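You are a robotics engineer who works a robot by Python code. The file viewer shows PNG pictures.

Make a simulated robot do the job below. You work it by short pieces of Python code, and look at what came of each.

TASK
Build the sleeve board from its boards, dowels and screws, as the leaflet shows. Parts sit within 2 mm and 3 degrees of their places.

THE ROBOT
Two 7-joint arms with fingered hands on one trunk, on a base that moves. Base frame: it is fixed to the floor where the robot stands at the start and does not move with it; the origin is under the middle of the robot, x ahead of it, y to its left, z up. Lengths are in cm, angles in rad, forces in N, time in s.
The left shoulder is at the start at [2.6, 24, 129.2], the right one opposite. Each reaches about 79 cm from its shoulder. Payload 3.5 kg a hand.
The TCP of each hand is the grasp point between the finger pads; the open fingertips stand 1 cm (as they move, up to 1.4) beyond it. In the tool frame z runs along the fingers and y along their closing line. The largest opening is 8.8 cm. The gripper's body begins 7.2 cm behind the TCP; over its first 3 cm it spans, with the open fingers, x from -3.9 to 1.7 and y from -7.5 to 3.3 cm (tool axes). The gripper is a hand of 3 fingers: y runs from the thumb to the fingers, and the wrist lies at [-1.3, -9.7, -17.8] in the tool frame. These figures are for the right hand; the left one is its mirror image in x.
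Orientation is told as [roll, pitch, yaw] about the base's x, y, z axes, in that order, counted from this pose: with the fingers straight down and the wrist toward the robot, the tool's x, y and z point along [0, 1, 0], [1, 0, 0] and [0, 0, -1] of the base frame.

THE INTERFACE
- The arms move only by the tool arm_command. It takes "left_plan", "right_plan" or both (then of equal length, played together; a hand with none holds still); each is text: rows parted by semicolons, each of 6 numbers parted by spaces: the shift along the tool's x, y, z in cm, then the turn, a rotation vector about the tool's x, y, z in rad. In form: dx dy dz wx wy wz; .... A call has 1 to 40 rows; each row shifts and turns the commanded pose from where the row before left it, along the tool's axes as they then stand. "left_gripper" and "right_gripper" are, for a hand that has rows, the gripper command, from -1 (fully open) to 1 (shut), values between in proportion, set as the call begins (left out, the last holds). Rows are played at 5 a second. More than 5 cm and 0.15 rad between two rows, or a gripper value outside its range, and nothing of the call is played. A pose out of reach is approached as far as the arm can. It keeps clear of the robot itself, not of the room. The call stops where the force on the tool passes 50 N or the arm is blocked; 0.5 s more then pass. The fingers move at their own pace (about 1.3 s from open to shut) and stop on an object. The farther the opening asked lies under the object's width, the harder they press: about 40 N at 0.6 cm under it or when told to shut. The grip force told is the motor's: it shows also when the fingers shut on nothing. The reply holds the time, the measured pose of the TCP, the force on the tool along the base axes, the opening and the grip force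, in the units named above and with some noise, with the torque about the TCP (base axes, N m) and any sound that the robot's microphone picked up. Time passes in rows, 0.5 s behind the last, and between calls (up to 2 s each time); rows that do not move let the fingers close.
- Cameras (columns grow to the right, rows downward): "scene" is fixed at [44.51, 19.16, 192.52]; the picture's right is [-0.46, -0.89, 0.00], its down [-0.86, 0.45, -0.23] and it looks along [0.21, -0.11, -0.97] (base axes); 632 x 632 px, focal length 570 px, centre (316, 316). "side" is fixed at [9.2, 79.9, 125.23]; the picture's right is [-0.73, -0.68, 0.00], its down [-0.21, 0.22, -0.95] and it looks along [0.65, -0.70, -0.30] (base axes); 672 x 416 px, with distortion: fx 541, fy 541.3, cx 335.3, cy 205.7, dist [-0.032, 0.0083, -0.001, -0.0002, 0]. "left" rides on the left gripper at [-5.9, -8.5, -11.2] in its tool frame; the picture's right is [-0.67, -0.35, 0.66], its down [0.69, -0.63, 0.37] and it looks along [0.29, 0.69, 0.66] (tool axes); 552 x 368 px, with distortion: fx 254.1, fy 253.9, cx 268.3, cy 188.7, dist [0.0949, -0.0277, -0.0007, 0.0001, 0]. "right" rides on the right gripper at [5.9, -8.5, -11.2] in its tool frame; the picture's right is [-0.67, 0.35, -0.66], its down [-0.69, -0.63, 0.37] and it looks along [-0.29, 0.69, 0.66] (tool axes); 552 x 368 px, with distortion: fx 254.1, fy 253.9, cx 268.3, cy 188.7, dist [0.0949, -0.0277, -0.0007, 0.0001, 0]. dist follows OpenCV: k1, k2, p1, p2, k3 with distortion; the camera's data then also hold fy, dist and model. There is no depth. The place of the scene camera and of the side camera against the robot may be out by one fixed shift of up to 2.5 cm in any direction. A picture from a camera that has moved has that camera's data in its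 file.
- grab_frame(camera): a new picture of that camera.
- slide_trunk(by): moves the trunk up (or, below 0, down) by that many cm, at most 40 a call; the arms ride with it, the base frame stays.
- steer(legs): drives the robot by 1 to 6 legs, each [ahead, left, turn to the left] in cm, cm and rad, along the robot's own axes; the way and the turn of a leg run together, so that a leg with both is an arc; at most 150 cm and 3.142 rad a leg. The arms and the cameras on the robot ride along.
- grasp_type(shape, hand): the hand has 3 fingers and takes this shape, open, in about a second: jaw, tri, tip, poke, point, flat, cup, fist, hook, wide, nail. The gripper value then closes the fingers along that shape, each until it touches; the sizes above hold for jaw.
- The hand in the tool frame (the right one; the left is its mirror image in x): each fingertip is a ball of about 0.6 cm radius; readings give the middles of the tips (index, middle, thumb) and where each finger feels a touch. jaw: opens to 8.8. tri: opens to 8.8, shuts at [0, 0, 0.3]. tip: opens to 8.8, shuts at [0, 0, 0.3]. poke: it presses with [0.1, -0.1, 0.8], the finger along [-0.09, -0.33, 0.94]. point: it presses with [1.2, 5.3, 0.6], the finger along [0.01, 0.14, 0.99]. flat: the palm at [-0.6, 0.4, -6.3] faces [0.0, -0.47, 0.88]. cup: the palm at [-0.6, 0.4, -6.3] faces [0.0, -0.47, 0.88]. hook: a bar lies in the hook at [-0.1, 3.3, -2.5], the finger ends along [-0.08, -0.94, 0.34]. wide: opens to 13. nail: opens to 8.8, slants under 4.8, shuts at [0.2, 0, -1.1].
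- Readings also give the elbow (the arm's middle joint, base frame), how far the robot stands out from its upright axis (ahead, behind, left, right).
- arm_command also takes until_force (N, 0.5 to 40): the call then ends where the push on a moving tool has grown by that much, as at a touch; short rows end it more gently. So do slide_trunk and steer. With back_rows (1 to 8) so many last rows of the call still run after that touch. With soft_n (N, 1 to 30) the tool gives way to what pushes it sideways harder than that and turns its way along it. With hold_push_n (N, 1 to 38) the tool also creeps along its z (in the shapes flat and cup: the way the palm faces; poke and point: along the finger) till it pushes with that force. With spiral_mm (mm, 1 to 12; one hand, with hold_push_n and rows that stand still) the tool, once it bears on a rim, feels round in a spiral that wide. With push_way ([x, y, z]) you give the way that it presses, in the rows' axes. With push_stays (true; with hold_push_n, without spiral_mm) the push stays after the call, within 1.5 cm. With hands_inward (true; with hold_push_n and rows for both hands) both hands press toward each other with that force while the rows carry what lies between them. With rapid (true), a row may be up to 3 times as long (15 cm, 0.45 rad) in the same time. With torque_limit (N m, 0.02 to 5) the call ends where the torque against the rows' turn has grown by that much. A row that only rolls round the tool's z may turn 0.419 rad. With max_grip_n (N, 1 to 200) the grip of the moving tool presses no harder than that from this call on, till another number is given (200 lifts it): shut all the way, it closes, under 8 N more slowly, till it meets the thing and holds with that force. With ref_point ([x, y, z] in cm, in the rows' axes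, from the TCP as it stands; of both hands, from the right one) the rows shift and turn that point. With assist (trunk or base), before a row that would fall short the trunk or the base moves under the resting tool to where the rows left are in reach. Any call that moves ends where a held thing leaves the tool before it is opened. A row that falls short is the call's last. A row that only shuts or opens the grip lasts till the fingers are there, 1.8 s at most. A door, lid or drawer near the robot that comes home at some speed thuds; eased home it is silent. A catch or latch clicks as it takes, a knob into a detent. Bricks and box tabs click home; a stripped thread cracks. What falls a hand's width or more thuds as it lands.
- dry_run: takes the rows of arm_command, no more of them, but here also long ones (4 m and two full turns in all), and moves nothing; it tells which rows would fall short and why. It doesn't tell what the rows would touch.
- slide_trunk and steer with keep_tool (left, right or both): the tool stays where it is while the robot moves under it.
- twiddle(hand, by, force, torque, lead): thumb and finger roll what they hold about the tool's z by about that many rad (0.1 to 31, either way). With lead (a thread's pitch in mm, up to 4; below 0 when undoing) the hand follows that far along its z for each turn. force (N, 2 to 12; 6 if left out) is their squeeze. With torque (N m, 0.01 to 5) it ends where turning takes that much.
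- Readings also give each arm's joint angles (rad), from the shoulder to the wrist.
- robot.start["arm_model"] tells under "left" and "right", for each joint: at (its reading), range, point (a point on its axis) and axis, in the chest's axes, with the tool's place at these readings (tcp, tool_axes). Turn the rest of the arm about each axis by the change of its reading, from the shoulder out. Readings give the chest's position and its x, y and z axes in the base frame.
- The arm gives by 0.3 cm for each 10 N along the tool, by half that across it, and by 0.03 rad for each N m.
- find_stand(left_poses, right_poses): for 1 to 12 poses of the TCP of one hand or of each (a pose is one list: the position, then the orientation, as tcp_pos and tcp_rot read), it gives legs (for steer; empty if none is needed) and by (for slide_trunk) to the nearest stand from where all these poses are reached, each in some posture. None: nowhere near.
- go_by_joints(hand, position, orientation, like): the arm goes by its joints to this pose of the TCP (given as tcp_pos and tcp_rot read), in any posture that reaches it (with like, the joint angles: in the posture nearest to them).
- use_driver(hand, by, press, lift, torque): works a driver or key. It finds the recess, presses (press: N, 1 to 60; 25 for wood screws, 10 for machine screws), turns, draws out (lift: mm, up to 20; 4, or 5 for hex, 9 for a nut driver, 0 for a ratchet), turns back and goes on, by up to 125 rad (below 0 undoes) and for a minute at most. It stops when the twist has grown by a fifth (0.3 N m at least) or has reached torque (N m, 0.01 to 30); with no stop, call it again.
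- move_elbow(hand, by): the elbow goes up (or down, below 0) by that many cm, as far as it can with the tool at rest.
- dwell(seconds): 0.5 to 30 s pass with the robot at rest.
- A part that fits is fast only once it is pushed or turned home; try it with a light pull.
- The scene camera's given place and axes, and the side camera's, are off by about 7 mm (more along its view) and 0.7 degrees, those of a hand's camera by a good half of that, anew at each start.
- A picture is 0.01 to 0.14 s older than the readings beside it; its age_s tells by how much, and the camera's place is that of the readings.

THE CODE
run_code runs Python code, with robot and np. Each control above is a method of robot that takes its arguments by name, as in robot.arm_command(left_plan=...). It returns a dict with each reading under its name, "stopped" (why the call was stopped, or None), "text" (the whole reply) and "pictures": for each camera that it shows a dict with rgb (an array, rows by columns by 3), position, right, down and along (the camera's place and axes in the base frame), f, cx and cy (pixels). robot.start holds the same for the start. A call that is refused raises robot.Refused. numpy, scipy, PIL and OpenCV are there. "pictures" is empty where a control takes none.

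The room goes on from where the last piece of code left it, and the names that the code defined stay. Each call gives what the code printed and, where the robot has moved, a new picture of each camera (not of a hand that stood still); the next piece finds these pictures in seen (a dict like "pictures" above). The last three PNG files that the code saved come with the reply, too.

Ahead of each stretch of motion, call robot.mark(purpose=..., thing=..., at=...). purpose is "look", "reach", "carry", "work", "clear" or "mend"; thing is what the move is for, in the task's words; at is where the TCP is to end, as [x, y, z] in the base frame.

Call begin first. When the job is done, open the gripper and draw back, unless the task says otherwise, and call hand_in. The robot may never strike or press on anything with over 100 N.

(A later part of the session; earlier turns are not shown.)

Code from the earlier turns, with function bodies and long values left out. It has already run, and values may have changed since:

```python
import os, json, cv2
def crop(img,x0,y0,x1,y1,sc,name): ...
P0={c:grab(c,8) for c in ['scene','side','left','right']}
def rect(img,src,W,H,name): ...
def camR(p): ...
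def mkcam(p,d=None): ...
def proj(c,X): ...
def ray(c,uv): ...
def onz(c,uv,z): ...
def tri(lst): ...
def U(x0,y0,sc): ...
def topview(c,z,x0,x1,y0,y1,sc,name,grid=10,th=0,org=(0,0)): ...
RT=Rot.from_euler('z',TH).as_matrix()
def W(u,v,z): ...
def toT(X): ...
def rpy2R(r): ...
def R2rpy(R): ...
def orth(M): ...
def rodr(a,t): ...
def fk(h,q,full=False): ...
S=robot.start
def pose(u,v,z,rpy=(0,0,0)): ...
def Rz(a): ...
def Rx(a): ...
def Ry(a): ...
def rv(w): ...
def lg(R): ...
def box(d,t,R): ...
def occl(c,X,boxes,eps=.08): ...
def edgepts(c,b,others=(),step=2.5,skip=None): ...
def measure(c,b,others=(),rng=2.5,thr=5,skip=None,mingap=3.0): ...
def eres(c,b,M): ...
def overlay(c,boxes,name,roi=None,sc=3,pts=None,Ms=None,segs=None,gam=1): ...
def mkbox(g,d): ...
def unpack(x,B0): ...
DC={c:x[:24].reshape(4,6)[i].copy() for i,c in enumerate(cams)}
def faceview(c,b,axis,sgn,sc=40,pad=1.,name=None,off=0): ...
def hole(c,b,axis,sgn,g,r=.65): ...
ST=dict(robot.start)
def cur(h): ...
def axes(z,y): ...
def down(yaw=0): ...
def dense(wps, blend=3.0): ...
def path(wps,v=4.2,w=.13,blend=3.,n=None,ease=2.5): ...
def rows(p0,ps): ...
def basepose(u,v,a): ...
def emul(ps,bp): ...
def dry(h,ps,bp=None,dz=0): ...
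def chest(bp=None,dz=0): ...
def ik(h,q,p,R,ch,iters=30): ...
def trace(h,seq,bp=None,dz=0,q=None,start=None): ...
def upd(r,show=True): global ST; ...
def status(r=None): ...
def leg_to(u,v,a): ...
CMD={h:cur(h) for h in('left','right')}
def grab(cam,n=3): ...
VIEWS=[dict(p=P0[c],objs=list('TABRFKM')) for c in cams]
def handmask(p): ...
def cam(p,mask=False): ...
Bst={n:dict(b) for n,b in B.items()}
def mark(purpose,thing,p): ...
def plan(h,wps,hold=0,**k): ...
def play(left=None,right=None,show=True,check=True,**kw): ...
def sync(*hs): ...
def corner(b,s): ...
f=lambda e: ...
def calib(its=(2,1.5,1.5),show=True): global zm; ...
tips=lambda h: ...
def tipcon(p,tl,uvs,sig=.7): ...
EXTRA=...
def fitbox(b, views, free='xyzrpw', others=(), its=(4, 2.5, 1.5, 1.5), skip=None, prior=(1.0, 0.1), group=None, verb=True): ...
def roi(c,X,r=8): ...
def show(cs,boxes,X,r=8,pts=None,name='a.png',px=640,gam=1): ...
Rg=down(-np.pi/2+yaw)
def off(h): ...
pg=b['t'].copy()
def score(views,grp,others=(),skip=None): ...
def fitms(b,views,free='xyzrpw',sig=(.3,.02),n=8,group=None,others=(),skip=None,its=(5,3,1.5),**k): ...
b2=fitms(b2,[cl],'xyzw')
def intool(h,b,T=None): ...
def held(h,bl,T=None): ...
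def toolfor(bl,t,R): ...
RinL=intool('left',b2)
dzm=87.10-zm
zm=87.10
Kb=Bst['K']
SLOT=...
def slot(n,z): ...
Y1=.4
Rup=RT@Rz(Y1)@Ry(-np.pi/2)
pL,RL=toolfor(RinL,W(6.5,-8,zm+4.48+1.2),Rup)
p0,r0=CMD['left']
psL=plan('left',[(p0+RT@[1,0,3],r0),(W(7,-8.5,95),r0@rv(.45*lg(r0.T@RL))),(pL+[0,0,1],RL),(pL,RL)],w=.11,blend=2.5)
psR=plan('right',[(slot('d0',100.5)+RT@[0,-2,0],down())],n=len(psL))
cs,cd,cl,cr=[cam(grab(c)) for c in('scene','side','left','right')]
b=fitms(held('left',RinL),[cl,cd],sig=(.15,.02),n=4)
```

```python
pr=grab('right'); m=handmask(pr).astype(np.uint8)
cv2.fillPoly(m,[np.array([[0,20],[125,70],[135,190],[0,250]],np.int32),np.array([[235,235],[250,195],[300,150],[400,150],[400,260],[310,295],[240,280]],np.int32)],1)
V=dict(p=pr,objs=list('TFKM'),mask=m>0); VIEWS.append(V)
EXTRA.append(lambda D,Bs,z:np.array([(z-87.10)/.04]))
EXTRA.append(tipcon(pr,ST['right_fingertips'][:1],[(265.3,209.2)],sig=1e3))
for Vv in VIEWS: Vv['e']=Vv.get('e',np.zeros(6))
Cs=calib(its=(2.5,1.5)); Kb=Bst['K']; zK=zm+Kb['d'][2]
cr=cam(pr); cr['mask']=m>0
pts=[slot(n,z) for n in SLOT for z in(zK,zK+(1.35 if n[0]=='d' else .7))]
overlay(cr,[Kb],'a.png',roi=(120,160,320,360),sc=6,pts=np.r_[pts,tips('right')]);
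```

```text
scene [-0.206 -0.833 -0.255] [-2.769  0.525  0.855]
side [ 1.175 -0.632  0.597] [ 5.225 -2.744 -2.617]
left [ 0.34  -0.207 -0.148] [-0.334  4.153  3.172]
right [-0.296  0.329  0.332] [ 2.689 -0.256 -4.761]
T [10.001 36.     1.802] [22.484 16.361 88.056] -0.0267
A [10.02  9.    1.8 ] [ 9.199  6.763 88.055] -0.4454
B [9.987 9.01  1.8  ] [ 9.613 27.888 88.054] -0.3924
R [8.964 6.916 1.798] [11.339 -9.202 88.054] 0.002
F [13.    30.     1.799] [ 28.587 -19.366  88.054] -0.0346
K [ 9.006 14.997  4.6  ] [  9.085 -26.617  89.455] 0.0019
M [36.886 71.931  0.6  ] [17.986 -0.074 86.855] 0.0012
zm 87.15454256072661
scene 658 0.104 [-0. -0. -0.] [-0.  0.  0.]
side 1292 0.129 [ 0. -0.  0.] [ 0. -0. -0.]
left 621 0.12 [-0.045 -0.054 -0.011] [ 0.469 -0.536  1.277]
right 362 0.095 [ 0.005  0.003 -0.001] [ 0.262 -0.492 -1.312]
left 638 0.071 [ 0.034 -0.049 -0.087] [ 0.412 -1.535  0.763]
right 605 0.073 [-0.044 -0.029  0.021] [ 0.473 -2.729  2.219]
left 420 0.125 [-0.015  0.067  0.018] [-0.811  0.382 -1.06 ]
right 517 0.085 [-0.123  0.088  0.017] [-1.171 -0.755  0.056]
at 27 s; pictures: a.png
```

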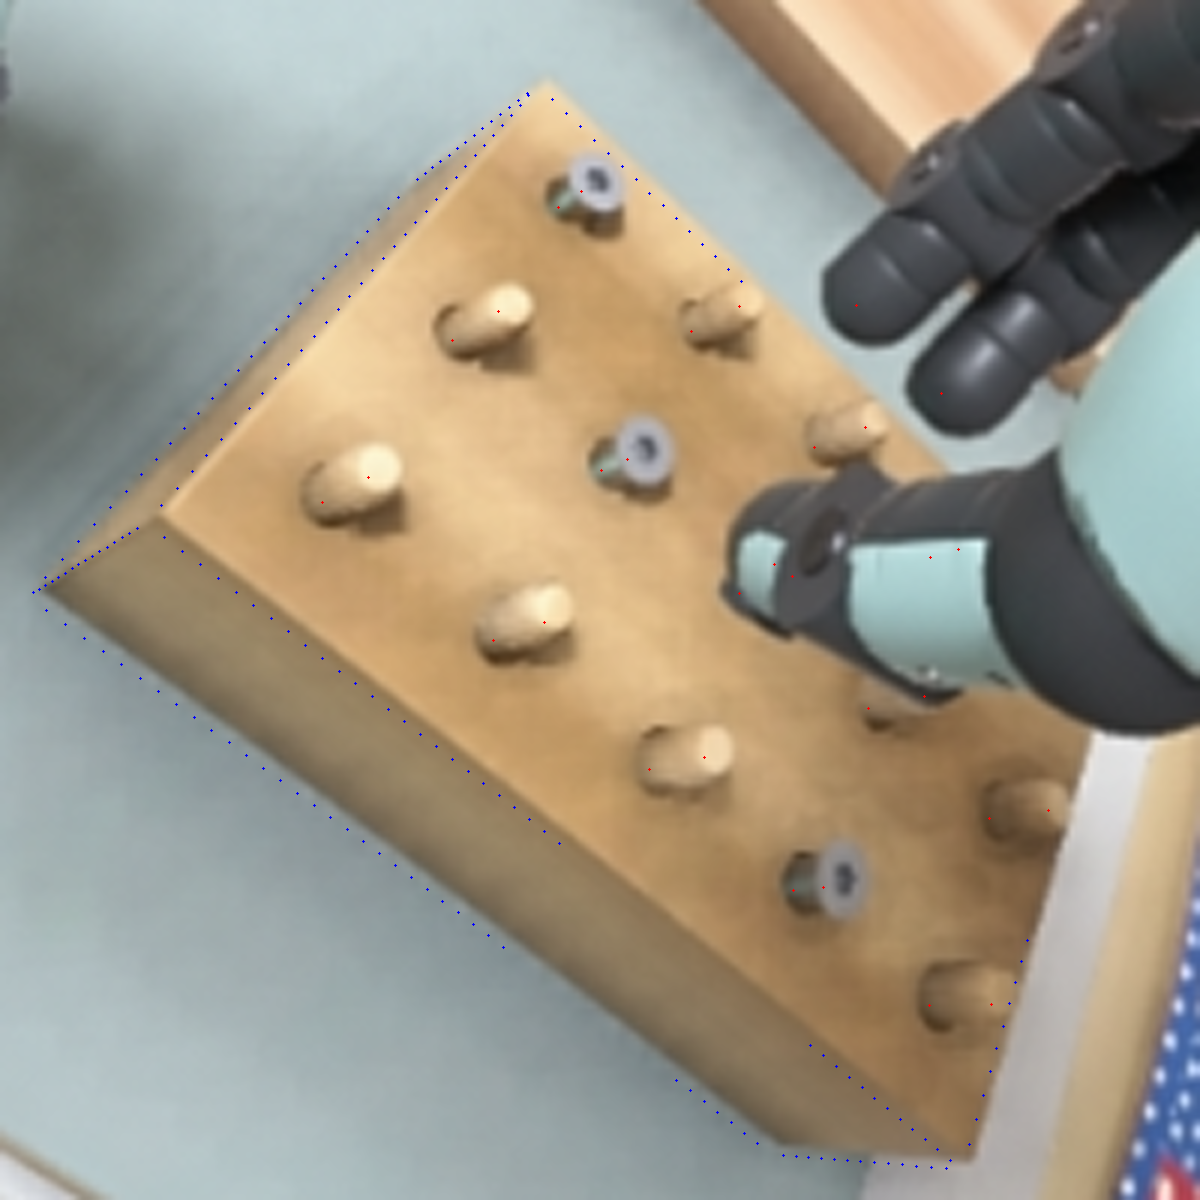

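```python
for V in VIEWS[4:]:
    p=V['p']; print(p['cam'],(p['position']-p['tcp'][0])@p['tcp'][1],lg(p['tcp'][1].T@camR(p)))
EXTRA=[lambda D,Bs,z:np.array([(z-87.10)/.04])]
Cs=calib(its=(1.5,)); zK=zm+Bst['K']['d'][2]
cr=cam(pr); cr['mask']=m>0
Kb=fitbox(Bst['K'],[cr],'xyzw',its=(3,1.5))
cK=cr
def zfrom(c,uv,X):
    d=ray(c,uv)[0]; A=np.c_[d,-np.array([0,0,1.])]; s=np.linalg.lstsq(A,X-c['t'],rcond=None)[0]; return s[1],np.linalg.norm(A@s-(X-c['t']))
zt=Kb['t'][2]+2.3
for n,uv in(('d0',(381,462)),('d1',(512,300)),('d2',(553,603)),('d3',(713,744)),('s0',(597,180)),('s1',(644,451)),('s3',(843,879))):
    print(n,zfrom(cr,(120+uv[0]/6,160+uv[1]/6),slot(n,zt)))
b=fitms(box([9,7,1.8],b['t'],b['R']),[cam(grab('left'),True),cam(grab('side')),cam(grab('scene')),cam(pr)],sig=(.1,.01),n=3,its=(3,1.5)); print(RT.T@b['R'],intool('left',b))
show([cam(grab('left')),cam(grab('scene')),cam(pr)],[b],b['t'],8)
```

```text
left [ -5.852  -8.428 -11.058] [-0.726 -0.816 -2.282]
right [  5.902  -8.533 -11.107] [-0.728  0.815  2.28 ]
left [ -5.897  -8.479 -11.312] [-0.726 -0.817 -2.284]
right [  5.781  -8.507 -11.363] [-0.723  0.819  2.28 ]
scene [-0.142 -0.755 -0.227] [-3.006  0.141  2.896]
side [ 1.058 -0.6    0.526] [ 4.976 -0.993 -2.073]
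left [ 0.364 -0.161 -0.177] [0.205 4.081 4.602]
right [-0.507  0.403  0.28 ] [ 1.521  0.023 -3.121]
T [10.001 36.     1.802] [22.452 16.397 88.019] -0.0288
A [10.017  8.998  1.8  ] [ 9.147  6.818 88.018] -0.4471
B [9.989 9.013 1.8  ] [ 9.6   27.944 88.018] -0.3941
R [8.959 6.913 1.798] [11.254 -9.144 88.017] -0.0
F [13.    30.     1.799] [ 28.48  -19.337  88.017] -0.0367
K [ 9.003 14.985  4.592] [  8.965 -26.542  89.414] -0.0001
M [36.88  71.919  0.6  ] [17.924 -0.018 86.818] -0.0009
zm 87.11786709260477
scene 657 0.103 [-0. -0. -0.] [-0.  0.  0.]
side 1292 0.129 [ 0. -0.  0.] [ 0. -0. -0.]
left 622 0.117 [-0.04  -0.033 -0.006] [ 0.053 -0.513  1.284]
right 362 0.1 [ 0.029 -0.015 -0.005] [ 0.666  0.298 -1.025]
left 638 0.07 [ 0.023 -0.022 -0.05 ] [ 0.734 -1.511  0.896]
right 605 0.074 [ 0.023 -0.062  0.011] [ 0.885 -1.797  2.2  ]
left 422 0.135 [0.049 0.032 0.011] [-0.207  1.464 -0.861]
right 517 0.079 [-0.055  0.047  0.013] [-0.674  0.154  0.036]
 fit [  9.014 -26.529  89.489] moved [0.049 0.012 0.075 0.   ] sd [0.004 0.003 0.009 0.   ] [(233, 0.07)]
d0 (np.float64(1.4502450997613796), np.float64(0.06189026543916388))
d1 (np.float64(1.452270010667104), np.float64(0.012003447482306718))
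d2 (np.float64(1.3685733016181347), np.float64(0.14036591412691463))
d3 (np.float64(1.30978210413679), np.float64(0.07100989340393377))
s0 (np.float64(0.881804858345727), np.float64(0.006280796741991624))
s1 (np.float64(0.8587250762653799), np.float64(0.03379963709023982))
s3 (np.float64(0.8891865620431424), np.float64(0.006230153664479597))
 fit [ 6.745 -7.968 92.831] moved [ 0.  0.  0.  0. -0.  0.] sd [0.004 0.002 0.002 0.    0.001 0.001] [(208, 0.13), (95, 0.32), (46, 0.16), (72, 0.19)]
  score 302 total move [ 0.111 -0.019  0.065] [0.    0.001 0.005]
[[-0.011 -0.406 -0.914]
 [ 0.004  0.914 -0.406]
 [ 1.    -0.008 -0.009]] {'d': array([9. , 7. , 1.8]), 't': array([-0.147, -0.325,  0.391]), 'R': array([[ 1.   , -0.007, -0.014],
       [-0.007, -1.   ,  0.012],
       [-0.014, -0.012, -1.   ]])}
at 27 s; pictures: a.png
```

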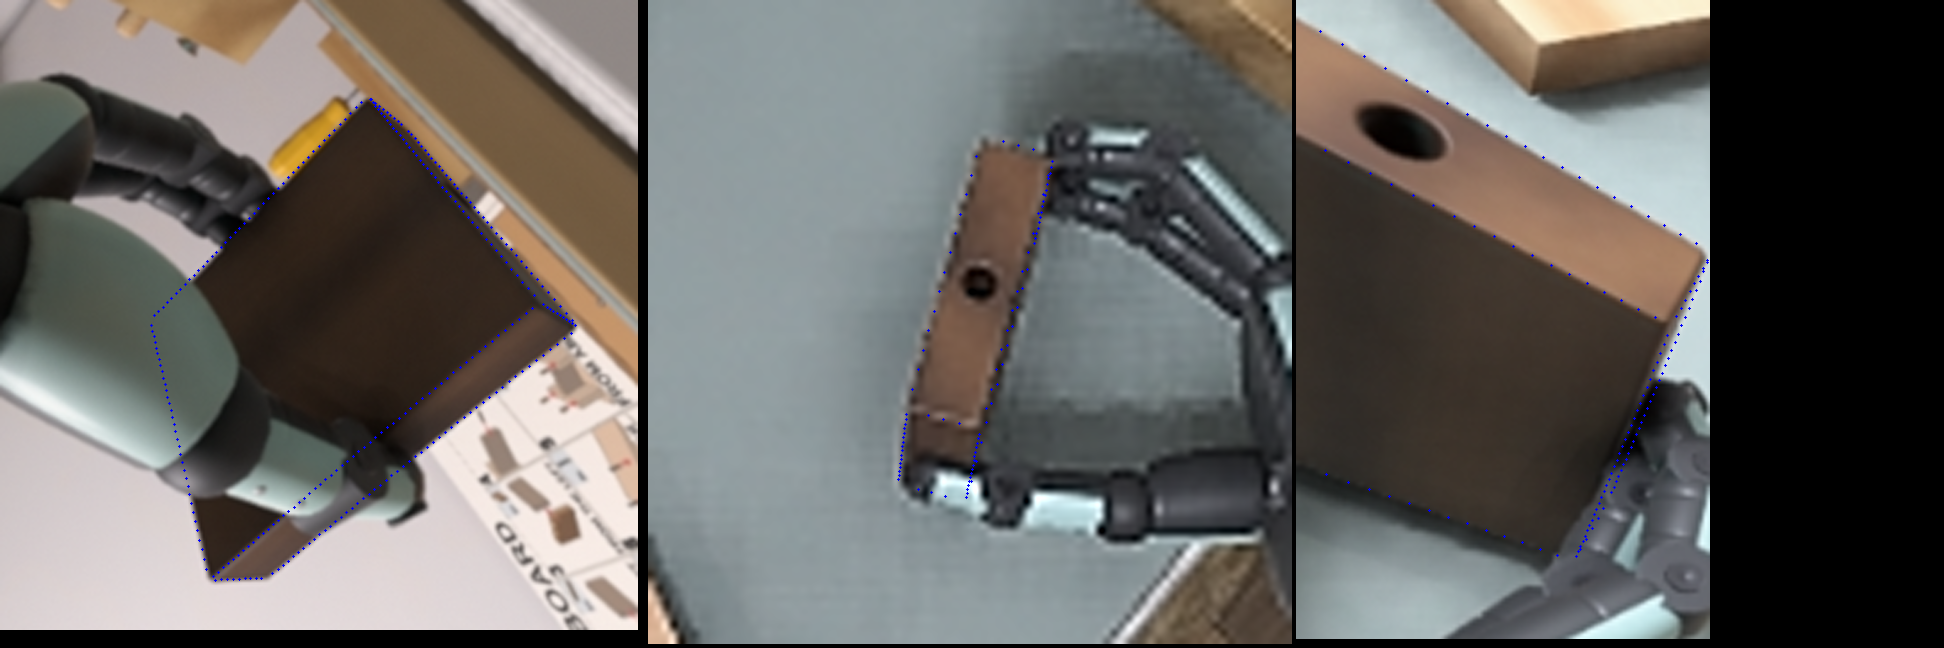

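```python
RinL=intool('left',b)
def camoff(h):
    p=robot.grab_frame(camera=h)['pictures'][h]; T=cur(h); return (p['position']-T[0])@T[1]
print(camoff('left'),camoff('right'))
Rup=RT@Rz(Y1+.018)@Ry(-np.pi/2)
pL,RL=toolfor(RinL,W(6.7,-8,zm+4.5-.4),Rup)
oL=off('left'); dR=lg(cur('left')[1]@CMD['left'][1].T); RL=rv(-dR)@RL
mark('carry','dark rail',pL+[0,0,.4])
r=play(left=plan('left',[(pL-oL+[0,0,1.0],RL),(pL-oL,RL)],v=.35,blend=.2,ease=1),until_force=4); print(camoff('left'),camoff('right'))
print(ST['left_fingertips'])
```

```text
[ -5.976  -8.55  -11.323] [  5.781  -8.507 -11.363]
STOPPED: stopped in row 6 (left hand): the force on the tool changed by as much as was asked; the commanded pose now lies on the row's line, as far along as the tool got
L [ 6.364 -8.443 91.83 ] dcmd [0.048 0.007 0.547] [ 0.005 -0.001 -0.   ] F [-1.4  0.4  1. ] M [-0.03 -0.01 -0.03] w 6.55 18.2
R [  5.941 -22.574 100.67 ] dcmd [-0.026 -0.01   0.17 ] [0.    0.002 0.   ] F [0.5 0.3 0.7] M [-0.    0.02 -0.03] w 1.58 0.2
  > left_touch: [[-0.43, 3.21, 0.18], [0.89, 3.21, 0.29], [0.14, -3.83, -0.02]]
  > left joints allow a turn about the tool's z of: [1.047, -0.524]
  > stopped in row 6 (left hand): the force on the tool changed by as much as was asked; the commanded pose now lies on the row's line, as far along as the tool got
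[ -5.96   -8.595 -11.058] [  5.781  -8.507 -11.363]
[[-0.45, 3.57, 0.46], [0.94, 3.59, 0.27], [0.2, -4.17, 0.29]]
at 29 s; pictures: scene, left, side
```

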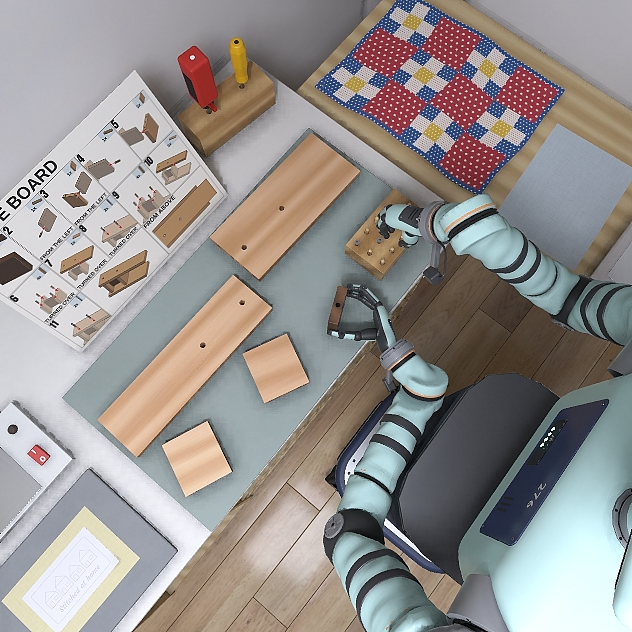

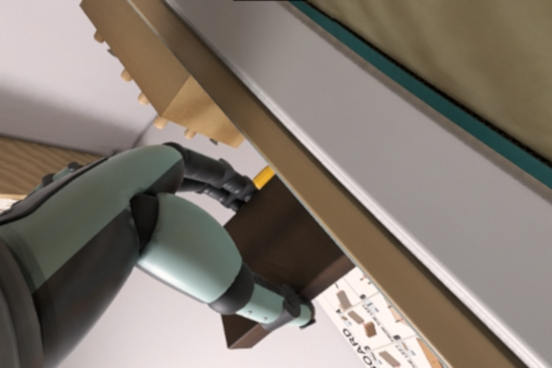

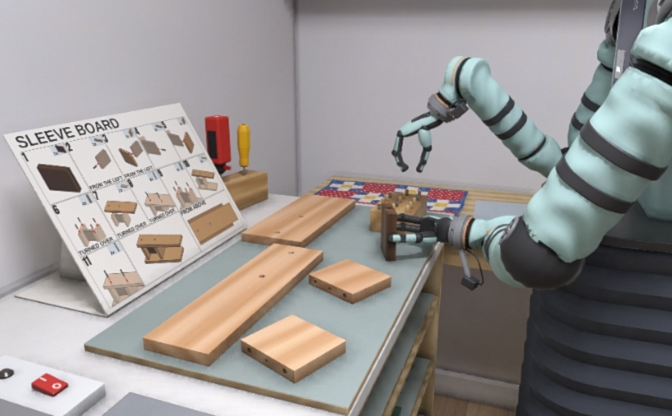

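```python
MNT={'right':(np.array([5.9,-8.5,-11.2]),rv([-.7255,.817,2.281])),'left':(np.array([-5.9,-8.5,-11.2]),rv([-.7255,-.817,-2.281]))}
def viatcp(p):
    if p['cam'] not in MNT: return p
    q=dict(p); T=p['tcp']; q['given']=p.get('given',(p['position'],camR(p))); q['position']=T[0]+T[1]@MNT[p['cam']][0]; R=T[1]@MNT[p['cam']][1]
    q['right'],q['down'],q['along']=R.T; return q
for c in('left','right'): P0[c]['tcp']=(np.array(S[c+'_tcp_pos']),rpy2R(S[c+'_tcp_rot']))
import copy
bak=(copy.deepcopy(DC),copy.deepcopy(Bst),[dict(V) for V in VIEWS])
for V in VIEWS:
    if V['p']['cam'] in MNT:
        c0=mkcam(V['p'],DC[V['p']['cam']]+V['e']); V['p']=viatcp(V['p']); c1=mkcam(V['p']); V['e']=np.r_[c1['R'].T@(c0['t']-c1['t']),lg(c1['R'].T@c0['R'])]-DC[V['p']['cam']]
Cs=calib(its=(1.5,1.5))
```

```text
scene [-0.184 -0.764 -0.235] [-3.109  0.211  2.996]
side [ 1.021 -0.598  0.506] [ 4.933 -0.938 -1.977]
left [ 0.325 -0.127 -0.223] [-0.245  3.294  2.786]
right [-0.421  0.378  0.263] [ 1.617 -0.833 -2.699]
T [10.001 36.     1.802] [22.482 16.419 88.016] -0.0289
A [10.017  9.     1.8  ] [ 9.174  6.84  88.015] -0.4472
B [9.993 9.011 1.8  ] [ 9.627 27.971 88.015] -0.3944
R [8.961 6.915 1.798] [11.282 -9.107 88.014] -0.002
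F [13.    30.     1.799] [ 28.503 -19.316  88.014] -0.0369
K [ 9.006 15.003  4.595] [  8.986 -26.522  89.412] -0.0004
M [36.88  71.928  0.6  ] [17.953  0.004 86.815] -0.001
zm 87.11477708635665
scene 657 0.099 [-0. -0. -0.] [-0.  0.  0.]
side 1291 0.129 [ 0. -0.  0.] [ 0. -0. -0.]
left 620 0.122 [-0.022 -0.009 -0.035] [ 0.31  -0.384  1.179]
right 361 0.089 [-0.009 -0.027  0.04 ] [-0.106 -0.302  0.185]
left 638 0.071 [ 0.075 -0.023  0.168] [-0.524 -1.228  2.3  ]
right 606 0.072 [-0.109 -0.028  0.076] [-1.095 -0.351 -0.134]
left 423 0.128 [ 0.016  0.01  -0.016] [-0.213  1.154 -1.363]
right 518 0.076 [ 0.019  0.049 -0.049] [ 0.607  0.273 -0.531]
at 29 s; pictures: none, as the robot has not moved
```

```python
VIEWS[4]['s']=VIEWS[5]['s']=5
Cs=calib(its=(1.5,),show=False); Kb=Bst['K']; zK=zm+4.6
_grab=grab
def grab(c,n=3): return viatcp(_grab(c,n))
sync('left')
GP=np.array([-.15,0,0])
def goto(h,wps,comp=True,**k):
    o=off(h)*comp; dR=CMD[h][1]@cur(h)[1].T if comp else np.eye(3)
    return plan(h,[(p-o,dR@R) for p,R in wps],**k)
Rd=down(); pg=slot('d0',zK+1.2)-Rd@GP
mark('reach','dowel',pg)
r=play(right=goto('right',[(pg+[0,0,3],Rd),(pg+[0,0,1.2],Rd)],v=2.5,blend=1.5)); print(toT(pg))
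pr=grab('right'); cr=cam(pr); cr['mask']=m>0
Kn=fitbox(Kb,[cr],'xyzw',its=(3,1.5))
pts=[slot(n,z) for n in SLOT for z in(zK,zK+(1.4 if n[0]=='d' else .87))]
overlay(cr,[Kb],'a.png',roi=(150,140,350,340),sc=6,pts=np.r_[pts,tips('right')]);
```

```text
scene [-0.224 -0.794 -0.247] [-3.411  0.331  3.11 ]
side [ 0.973 -0.597  0.494] [ 4.903 -0.713 -1.993]
left [ 0.294 -0.108 -0.245] [-0.2    3.687  2.564]
right [-0.405  0.362  0.254] [ 1.691 -1.056 -2.667]
T [10.001 36.     1.802] [22.506 16.439 88.015] -0.0292
A [10.016  8.998  1.8  ] [ 9.197  6.86  88.013] -0.4473
B [9.992 9.014 1.8  ] [ 9.654 27.99  88.013] -0.3944
R [8.962 6.918 1.798] [11.3   -9.087 88.013] -0.0019
F [13.    30.     1.799] [ 28.521 -19.297  88.013] -0.037
K [ 9.007 15.003  4.597] [  9.002 -26.504  89.412] -0.0005
M [36.886 71.935  0.6  ] [17.971  0.027 86.813] -0.0012
zm 87.11347608714868
L [ 6.331 -8.418 91.85 ] dcmd [-0.033  0.025  0.02 ] [0. 0. 0.] F [-0.7  1.3  0.7] M [-0.02 -0.01  0.  ] w 6.54 18.4
R [  5.861 -20.334  94.24 ] dcmd [-0.17   0.008  0.297] [-0.002  0.004  0.   ] F [-0.6  0.1 -0.8] M [ 0.02  0.03 -0.01] w 1.58 0.0
  > left_touch: [[-0.35, 3.21, 0.25], [0.89, 3.23, 0.47], [-0.02, -3.89, -0.03]]
  > right joints allow a turn about the tool's z of: [0.873, -5.236]
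[  6.005 -20.353  92.913]
 fit [  8.913 -26.478  89.433] moved [-0.089  0.026  0.021 -0.002] sd [0.005 0.003 0.007 0.   ] [(233, 0.09)]
at 30 s; pictures: scene, right, side, a.png
```

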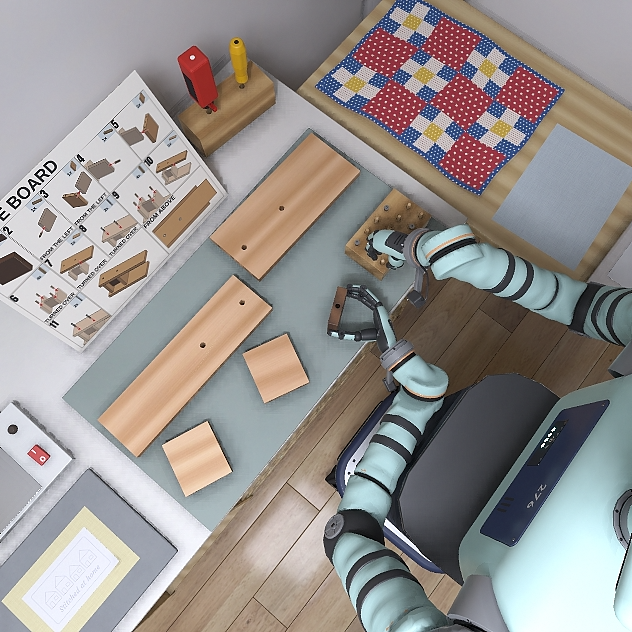

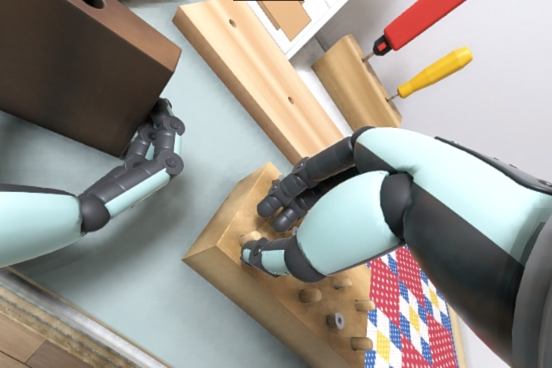

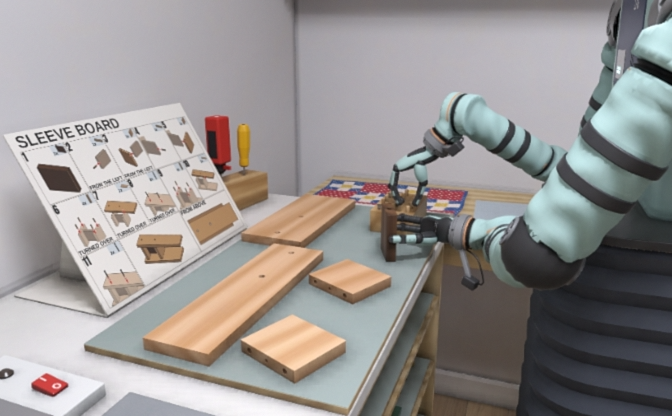

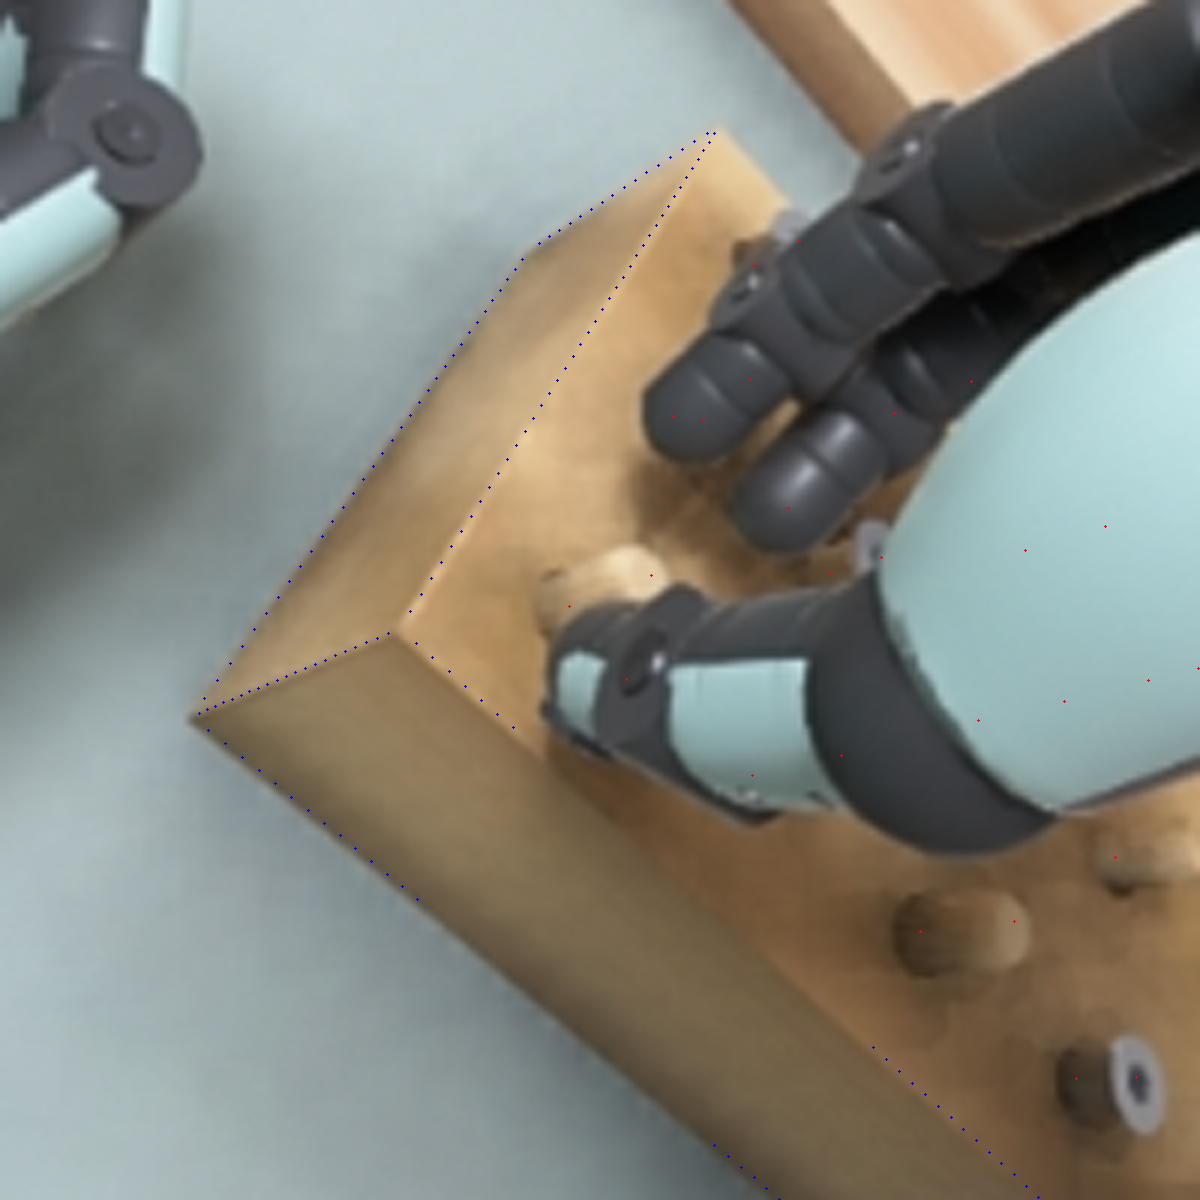

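```python
pg=pg+(Kn['t']-Kb['t'])*[1,1,0]
r=play(right=goto('right',[(pg,Rd)],v=.6,ease=1),until_force=3)
if r['stopped']: sync('right')
r=play(right=[CMD['right']]*3,right_gripper=1,max_grip_n=12); print(ST['right_fingertips'])
cr=cam(grab('right')); overlay(cr,[Kb],'a.png',roi=(190,160,340,310),sc=7,pts=np.r_[pts,tips('right')]);
```

```text
L [ 6.34  -8.422 91.84 ] dcmd [-0.024  0.021  0.01 ] [0. 0. 0.] F [ 0.1 -0.7  1.7] M [-0.02 -0.03 -0.03] w 6.54 18.6
R [  5.98  -20.439  92.87 ] dcmd [-0.106 -0.104  0.253] [-0.002  0.006  0.   ] F [-0.3  0.  -0.1] M [0.04 0.01 0.  ] w 1.58 0.0
  > left_touch: [[-0.35, 3.23, 0.19], [0.83, 3.25, 0.41], [-0.03, -3.76, 0.04]]
  > right joints allow a turn about the tool's z of: [0.873, -5.236]
L [ 6.327 -8.427 91.84 ] dcmd [-0.037  0.016  0.01 ] [0. 0. 0.] F [ 0.5 -0.  -0.2] M [-0.02 -0.02  0.01] w 6.54 18.5
R [  5.94  -20.455  92.89 ] dcmd [-0.145 -0.12   0.273] [-0.002  0.006  0.   ] F [-1.2 -0.3 -0.1] M [-0.03  0.02 -0.02] w 0.0 8.3
  > left_touch: [[-0.46, 3.15, 0.33], [0.9, 3.12, 0.37], [0.01, -3.74, 0.04]]
  > right_touch: [[0.28, 0.03, 0.22], [-0.63, 0.57, 0.37], [-0.02, -0.09, 0.15]]
  > right joints allow a turn about the tool's z of: [0.873, -5.236]
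[[0.51, 0.08, 0.24], [-1.03, 0.71, 0.44], [0.06, -0.42, 0.18]]
at 33 s; pictures: scene, right, side, a.png
```

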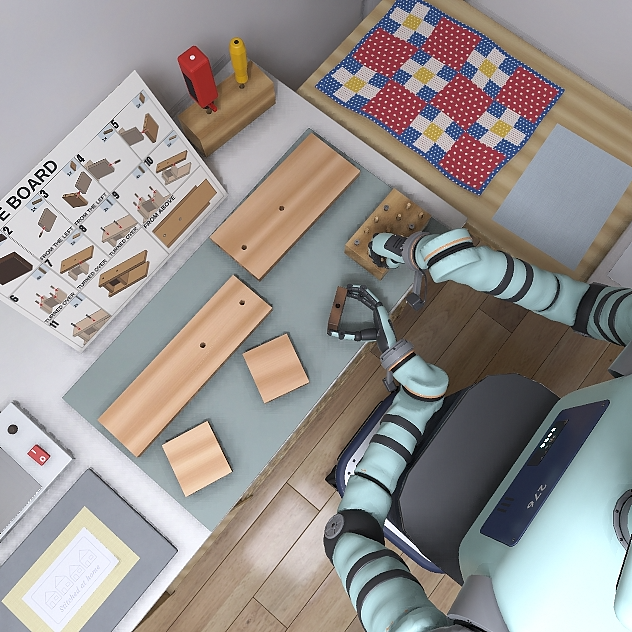

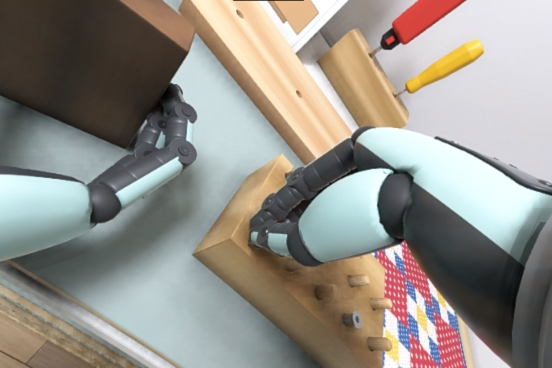

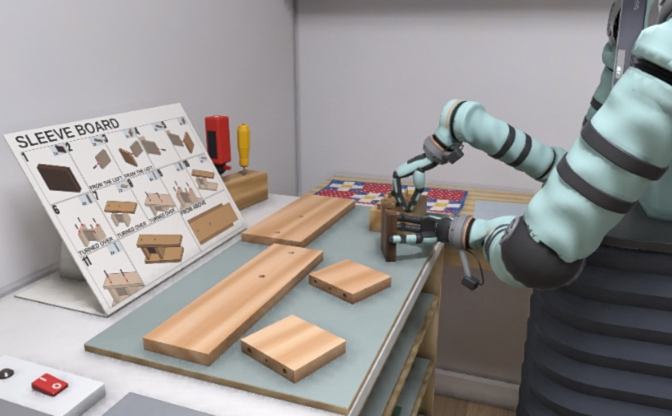

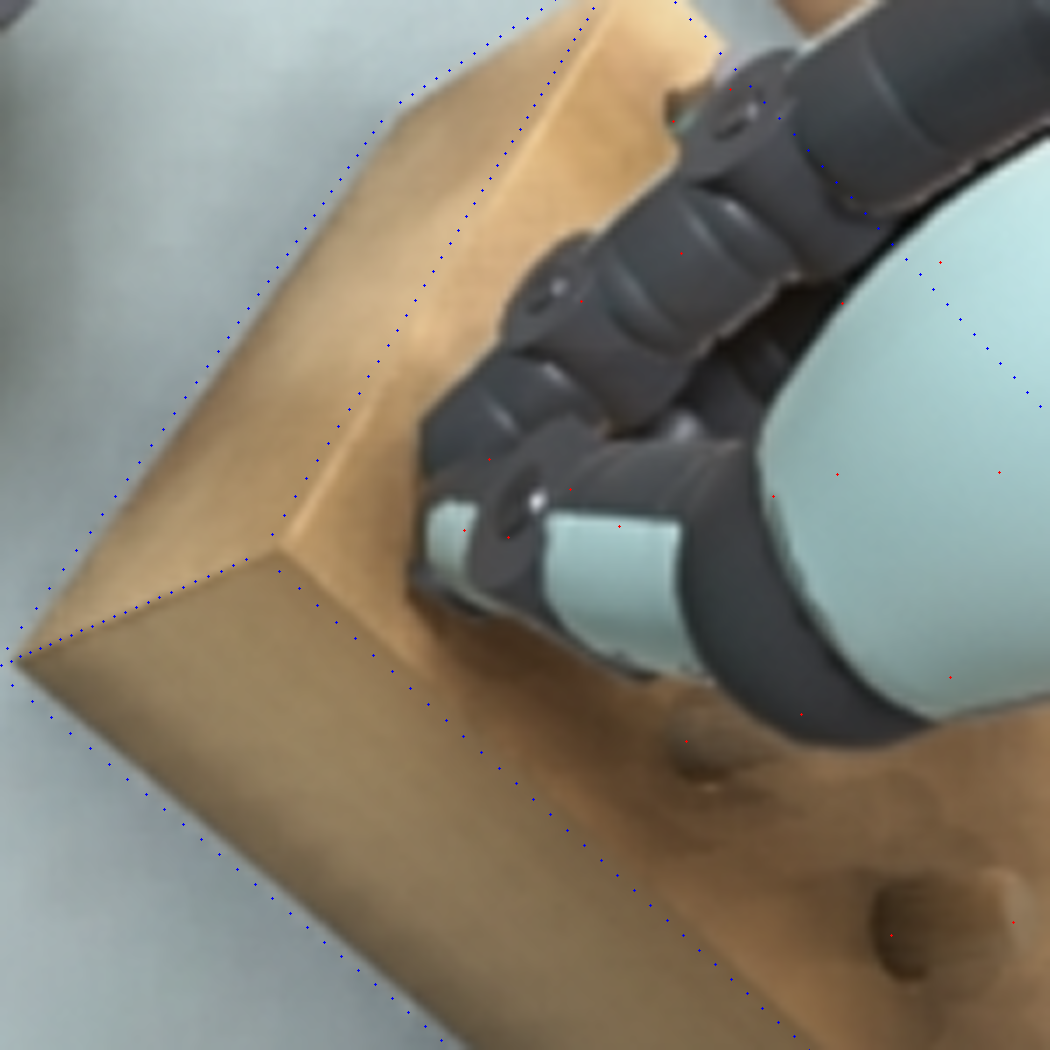

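```python
mark('mend','dowel',CMD['right'][0])
play(right=[CMD['right']]*1,right_gripper=.6,show=False)
p0,r0=CMD['right']
play(right=plan('right',[(p0+[0,0,2.2],r0)],v=1.2,ease=1),show=False)
r=upd(robot.grasp_type(shape='tip',hand='right')); print(ST['right_fingertips'])
r=play(right=[CMD['right']]*1,right_gripper=.62); print(ST['right_fingertips'])
pr=grab('right'); cr=cam(pr); cr['mask']=m>0
Kn=fitbox(Kb,[cr],'xyzw',its=(3,1.5))
Ks=fitbox(Kb,[cam(grab('scene'))],'xyw',its=(2,1.5),skip=lambda ei,l,X,uv:(l[:,2]<-.49))
overlay(cr,[Kb],'a.png',roi=(150,140,350,340),sc=6,pts=np.r_[pts,tips('right')]);
```

```text
L [ 6.347 -8.458 91.85 ] dcmd [-0.017 -0.014  0.02 ] [ 0.    -0.001 -0.   ] F [ 0.9 -0.7  1.5] M [-0.07 -0.04 -0.01] w 6.54 18.9
R [  5.913 -20.443  95.06 ] dcmd [-0.173 -0.108  0.243] [-0.002  0.006  0.   ] F [ 0.5 -0.2  0.3] M [-0.01  0.    0.01] w 8.28 0.1
  > left_touch: [[-0.46, 3.2, 0.36], [0.87, 3.19, 0.43], [0.09, -3.81, -0.05]]
[[-0.05, 4.94, 0.14], [-0.79, -0.33, -3.78], [-0.07, -4.95, 0.14]]
L [ 6.336 -8.431 91.86 ] dcmd [-0.028  0.012  0.03 ] [ 0.    -0.001 -0.   ] F [ 0.5 -1.   1.5] M [-0.06 -0.05  0.02] w 6.53 17.7
R [  5.898 -20.426  95.07 ] dcmd [-0.187 -0.091  0.253] [-0.002  0.006  0.   ] F [ 0.4 -0.1  0.5] M [ 0.02 -0.01  0.  ] w 1.74 0.0
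  > left_touch: [[-0.57, 3.18, 0.34], [0.86, 3.2, 0.36], [-0.03, -3.81, -0.02]]
  > right joints allow a turn about the tool's z of: [0.873, -5.236]
[[0.09, 1.32, 0.31], [-0.69, -0.47, -3.97], [0.01, -1.45, 0.19]]
 fit [  9.03  -26.578  89.44 ] moved [ 0.028 -0.074  0.028 -0.008] sd [0.005 0.004 0.01  0.   ] [(234, 0.1)]
 fit [  9.059 -26.502  89.412] moved [ 0.057  0.003 -0.008] sd [0.007 0.009 0.001] [(94, 0.07)]
at 39 s; pictures: scene, right, side, a.png
```

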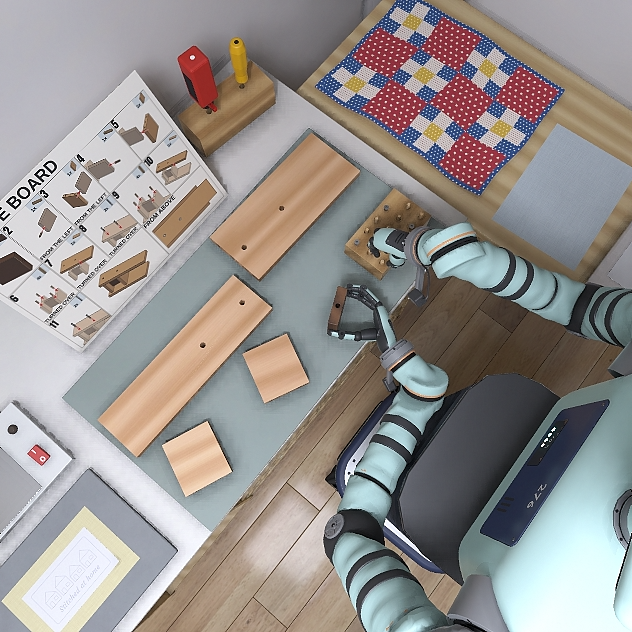

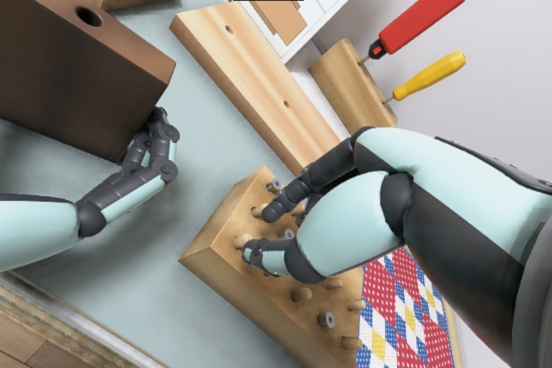

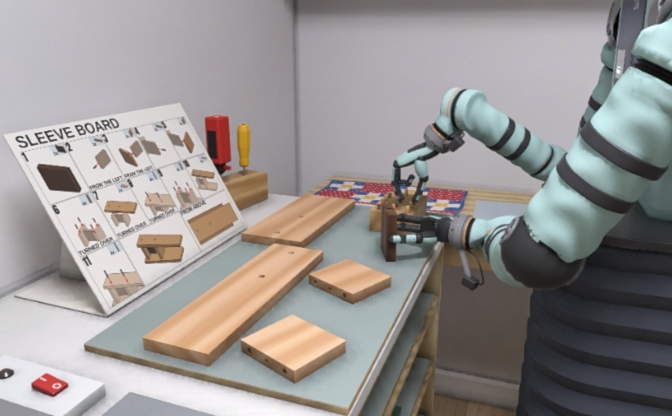

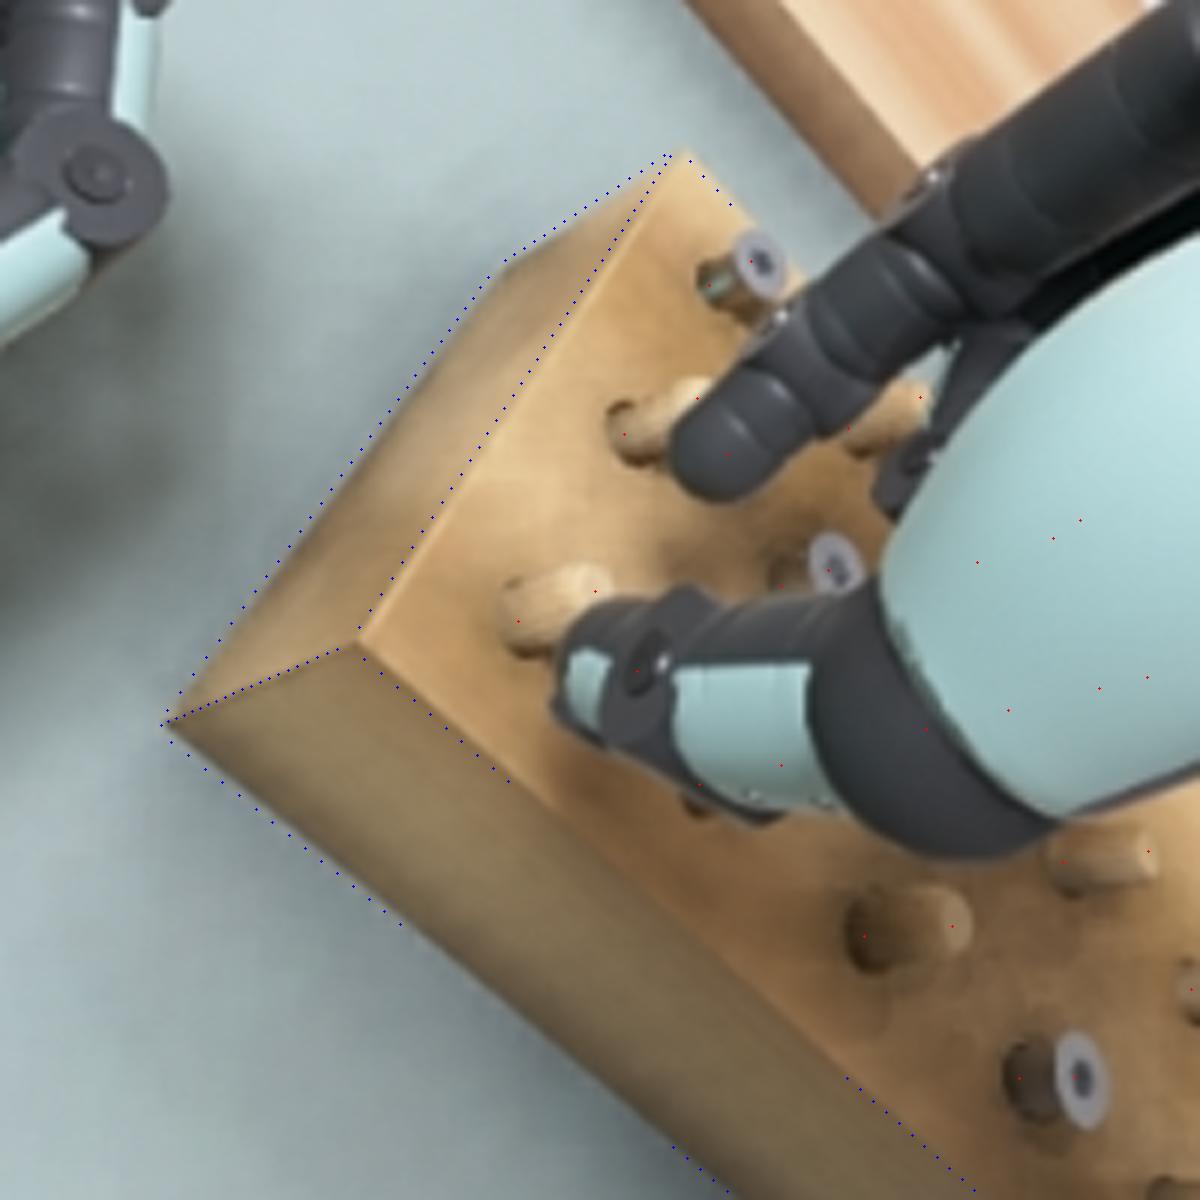

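```python
Kb=Kn; Kb['t'][2]=zm+2.3
GP=np.array([.04,-.05,0])
pg=slot('d0',zK+1.1)-Rd@GP+RT@[.03,-.03,0]; print(toT(pg))
mark('reach','dowel',pg)
r=play(right=goto('right',[(pg,Rd)],v=.7,ease=1),until_force=3)
if r['stopped']: sync('right')
r=play(right=[CMD['right']]*3,right_gripper=1,max_grip_n=12); print(ST['right_fingertips'])
```

```text
[  6.16  -20.623  92.813]
L [ 6.336 -8.431 91.86 ] dcmd [-0.028  0.012  0.03 ] [ 0.    -0.001 -0.   ] F [0.3 0.2 2.2] M [-0.05  0.01 -0.01] w 6.53 17.8
R [  6.157 -20.558  92.81 ] dcmd [-0.19  -0.026  0.25 ] [-0.     0.002  0.002] F [0.7 0.8 0.4] M [-0.03 -0.01  0.01] w 1.78 0.0
  > left_touch: [[-0.55, 3.2, 0.3], [0.87, 3.16, 0.39], [0.06, -3.71, -0.07]]
  > right joints allow a turn about the tool's z of: [0.873, -5.236]
L [ 6.327 -8.427 91.86 ] dcmd [-0.037  0.016  0.03 ] [ 0.    -0.001 -0.   ] F [ 1.  -0.7  1.8] M [-0.03 -0.03  0.  ] w 6.53 18.1
R [  6.14  -20.572  92.83 ] dcmd [-0.207 -0.041  0.27 ] [0.002 0.002 0.002] F [-0.5 -0.6 -1.2] M [-0.02  0.03 -0.02] w 0.48 11.7
  > left_touch: [[-0.49, 3.22, 0.29], [0.99, 3.17, 0.45], [0.0, -3.78, 0.02]]
  > right_touch: [[0.2, 0.41, 0.26], -, [-0.12, -0.29, 0.19]]
  > right joints allow a turn about the tool's z of: [0.873, -5.236]
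[[0.39, 0.76, 0.24], [-0.74, -0.33, -4.67], [-0.21, -0.71, 0.22]]
at 42 s; pictures: scene, right, side
```

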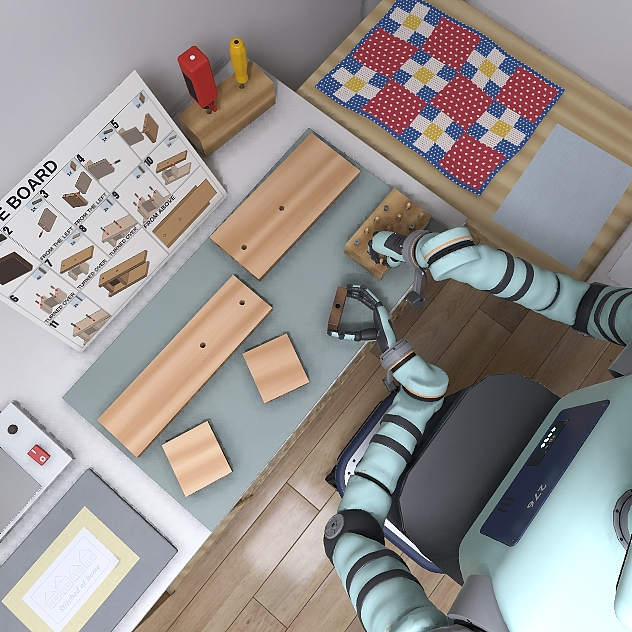

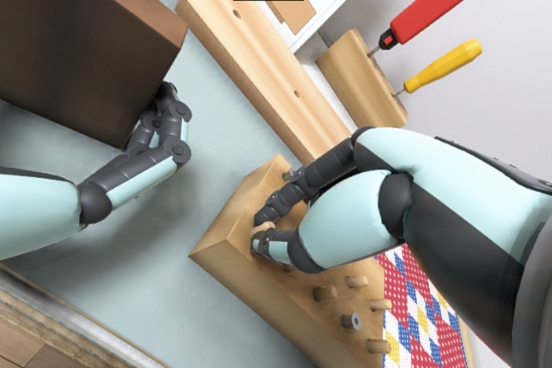

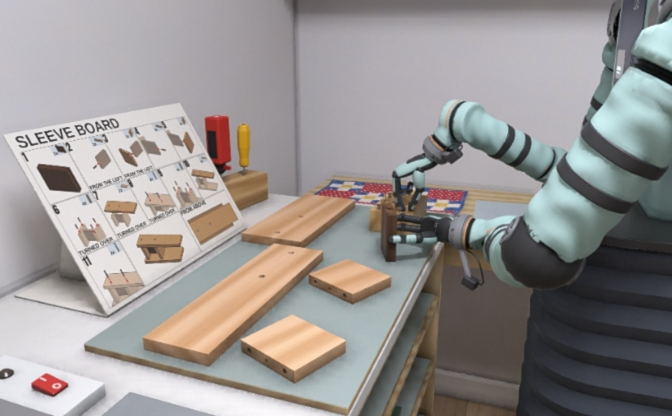

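```python
cs,cd,cl=cam(grab('scene')),cam(grab('side')),cam(grab('left'),True)
b=fitms(held('left',RinL),[cl,cd,cs],sig=(.1,.01),n=3,its=(3,1.5),others=[box([40,72,10],W(20,0,zm-5),RT)]); print(RT.T@b['R']); Rb=b
hole1=b['t']+b['R']@[4.5,0,0]; print(toT(hole1))
pg=hole1+[0,0,3.9]-Rd@[.05,0,0]
mark('carry','dowel',pg-[0,0,2])
p0=cur('right')[0]
r=play(right=goto('right',[(p0+[0,0,2.4],Rd)],v=.8,ease=1),max_grip_n=8,right_gripper=1); print(ST['right_fingertips'])
cr=cam(grab('right')); overlay(cr,[Kb],'a.png',roi=(200,170,320,290),sc=8,pts=np.r_[tips('right'),cur('right')[0]+np.outer(np.arange(-.3,2.8,.5),cur('right')[1][:,2])]);
```

```text
fit [ 6.728 -7.945 91.468] moved [ 0.006 -0.001 -0.062  0.    -0.003 -0.001] sd [0.006 0.002 0.02  0.001 0.002 0.001] [(49, 0.1), (86, 0.28), (76, 0.16)]
  score 156 total move [ 0.172  0.029 -0.243] [-0.001  0.012 -0.002]
[[ 0.007 -0.404 -0.915]
 [-0.     0.915 -0.404]
 [ 1.     0.003  0.006]]
[ 6.76  -7.945 95.968]
L [ 6.342 -8.444 91.86 ] dcmd [-0.022 -0.001  0.03 ] [ 0.    -0.001 -0.   ] F [-0.3  0.3  1.4] M [-0.   -0.05 -0.02] w 6.53 17.7
R [  6.235 -20.656  95.36 ] dcmd [-0.112 -0.124  0.4  ] [-0.004 -0.001  0.003] F [-0.1  0.2 -0.3] M [ 0.01 -0.01  0.01] w 0.45 7.6
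  > left_touch: [[-0.44, 3.23, 0.26], [0.91, 3.17, 0.4], [0.06, -3.85, 0.01]]
  > right_touch: [[-0.03, 0.37, 0.29], -, [-0.01, -0.42, 0.32]]
  > right joints allow a turn about the tool's z of: [0.873, -5.236]
[[0.07, 0.76, 0.29], [-0.71, -0.24, -4.98], [-0.01, -0.7, 0.15]]
at 46 s; pictures: scene, right, side, a.png
```

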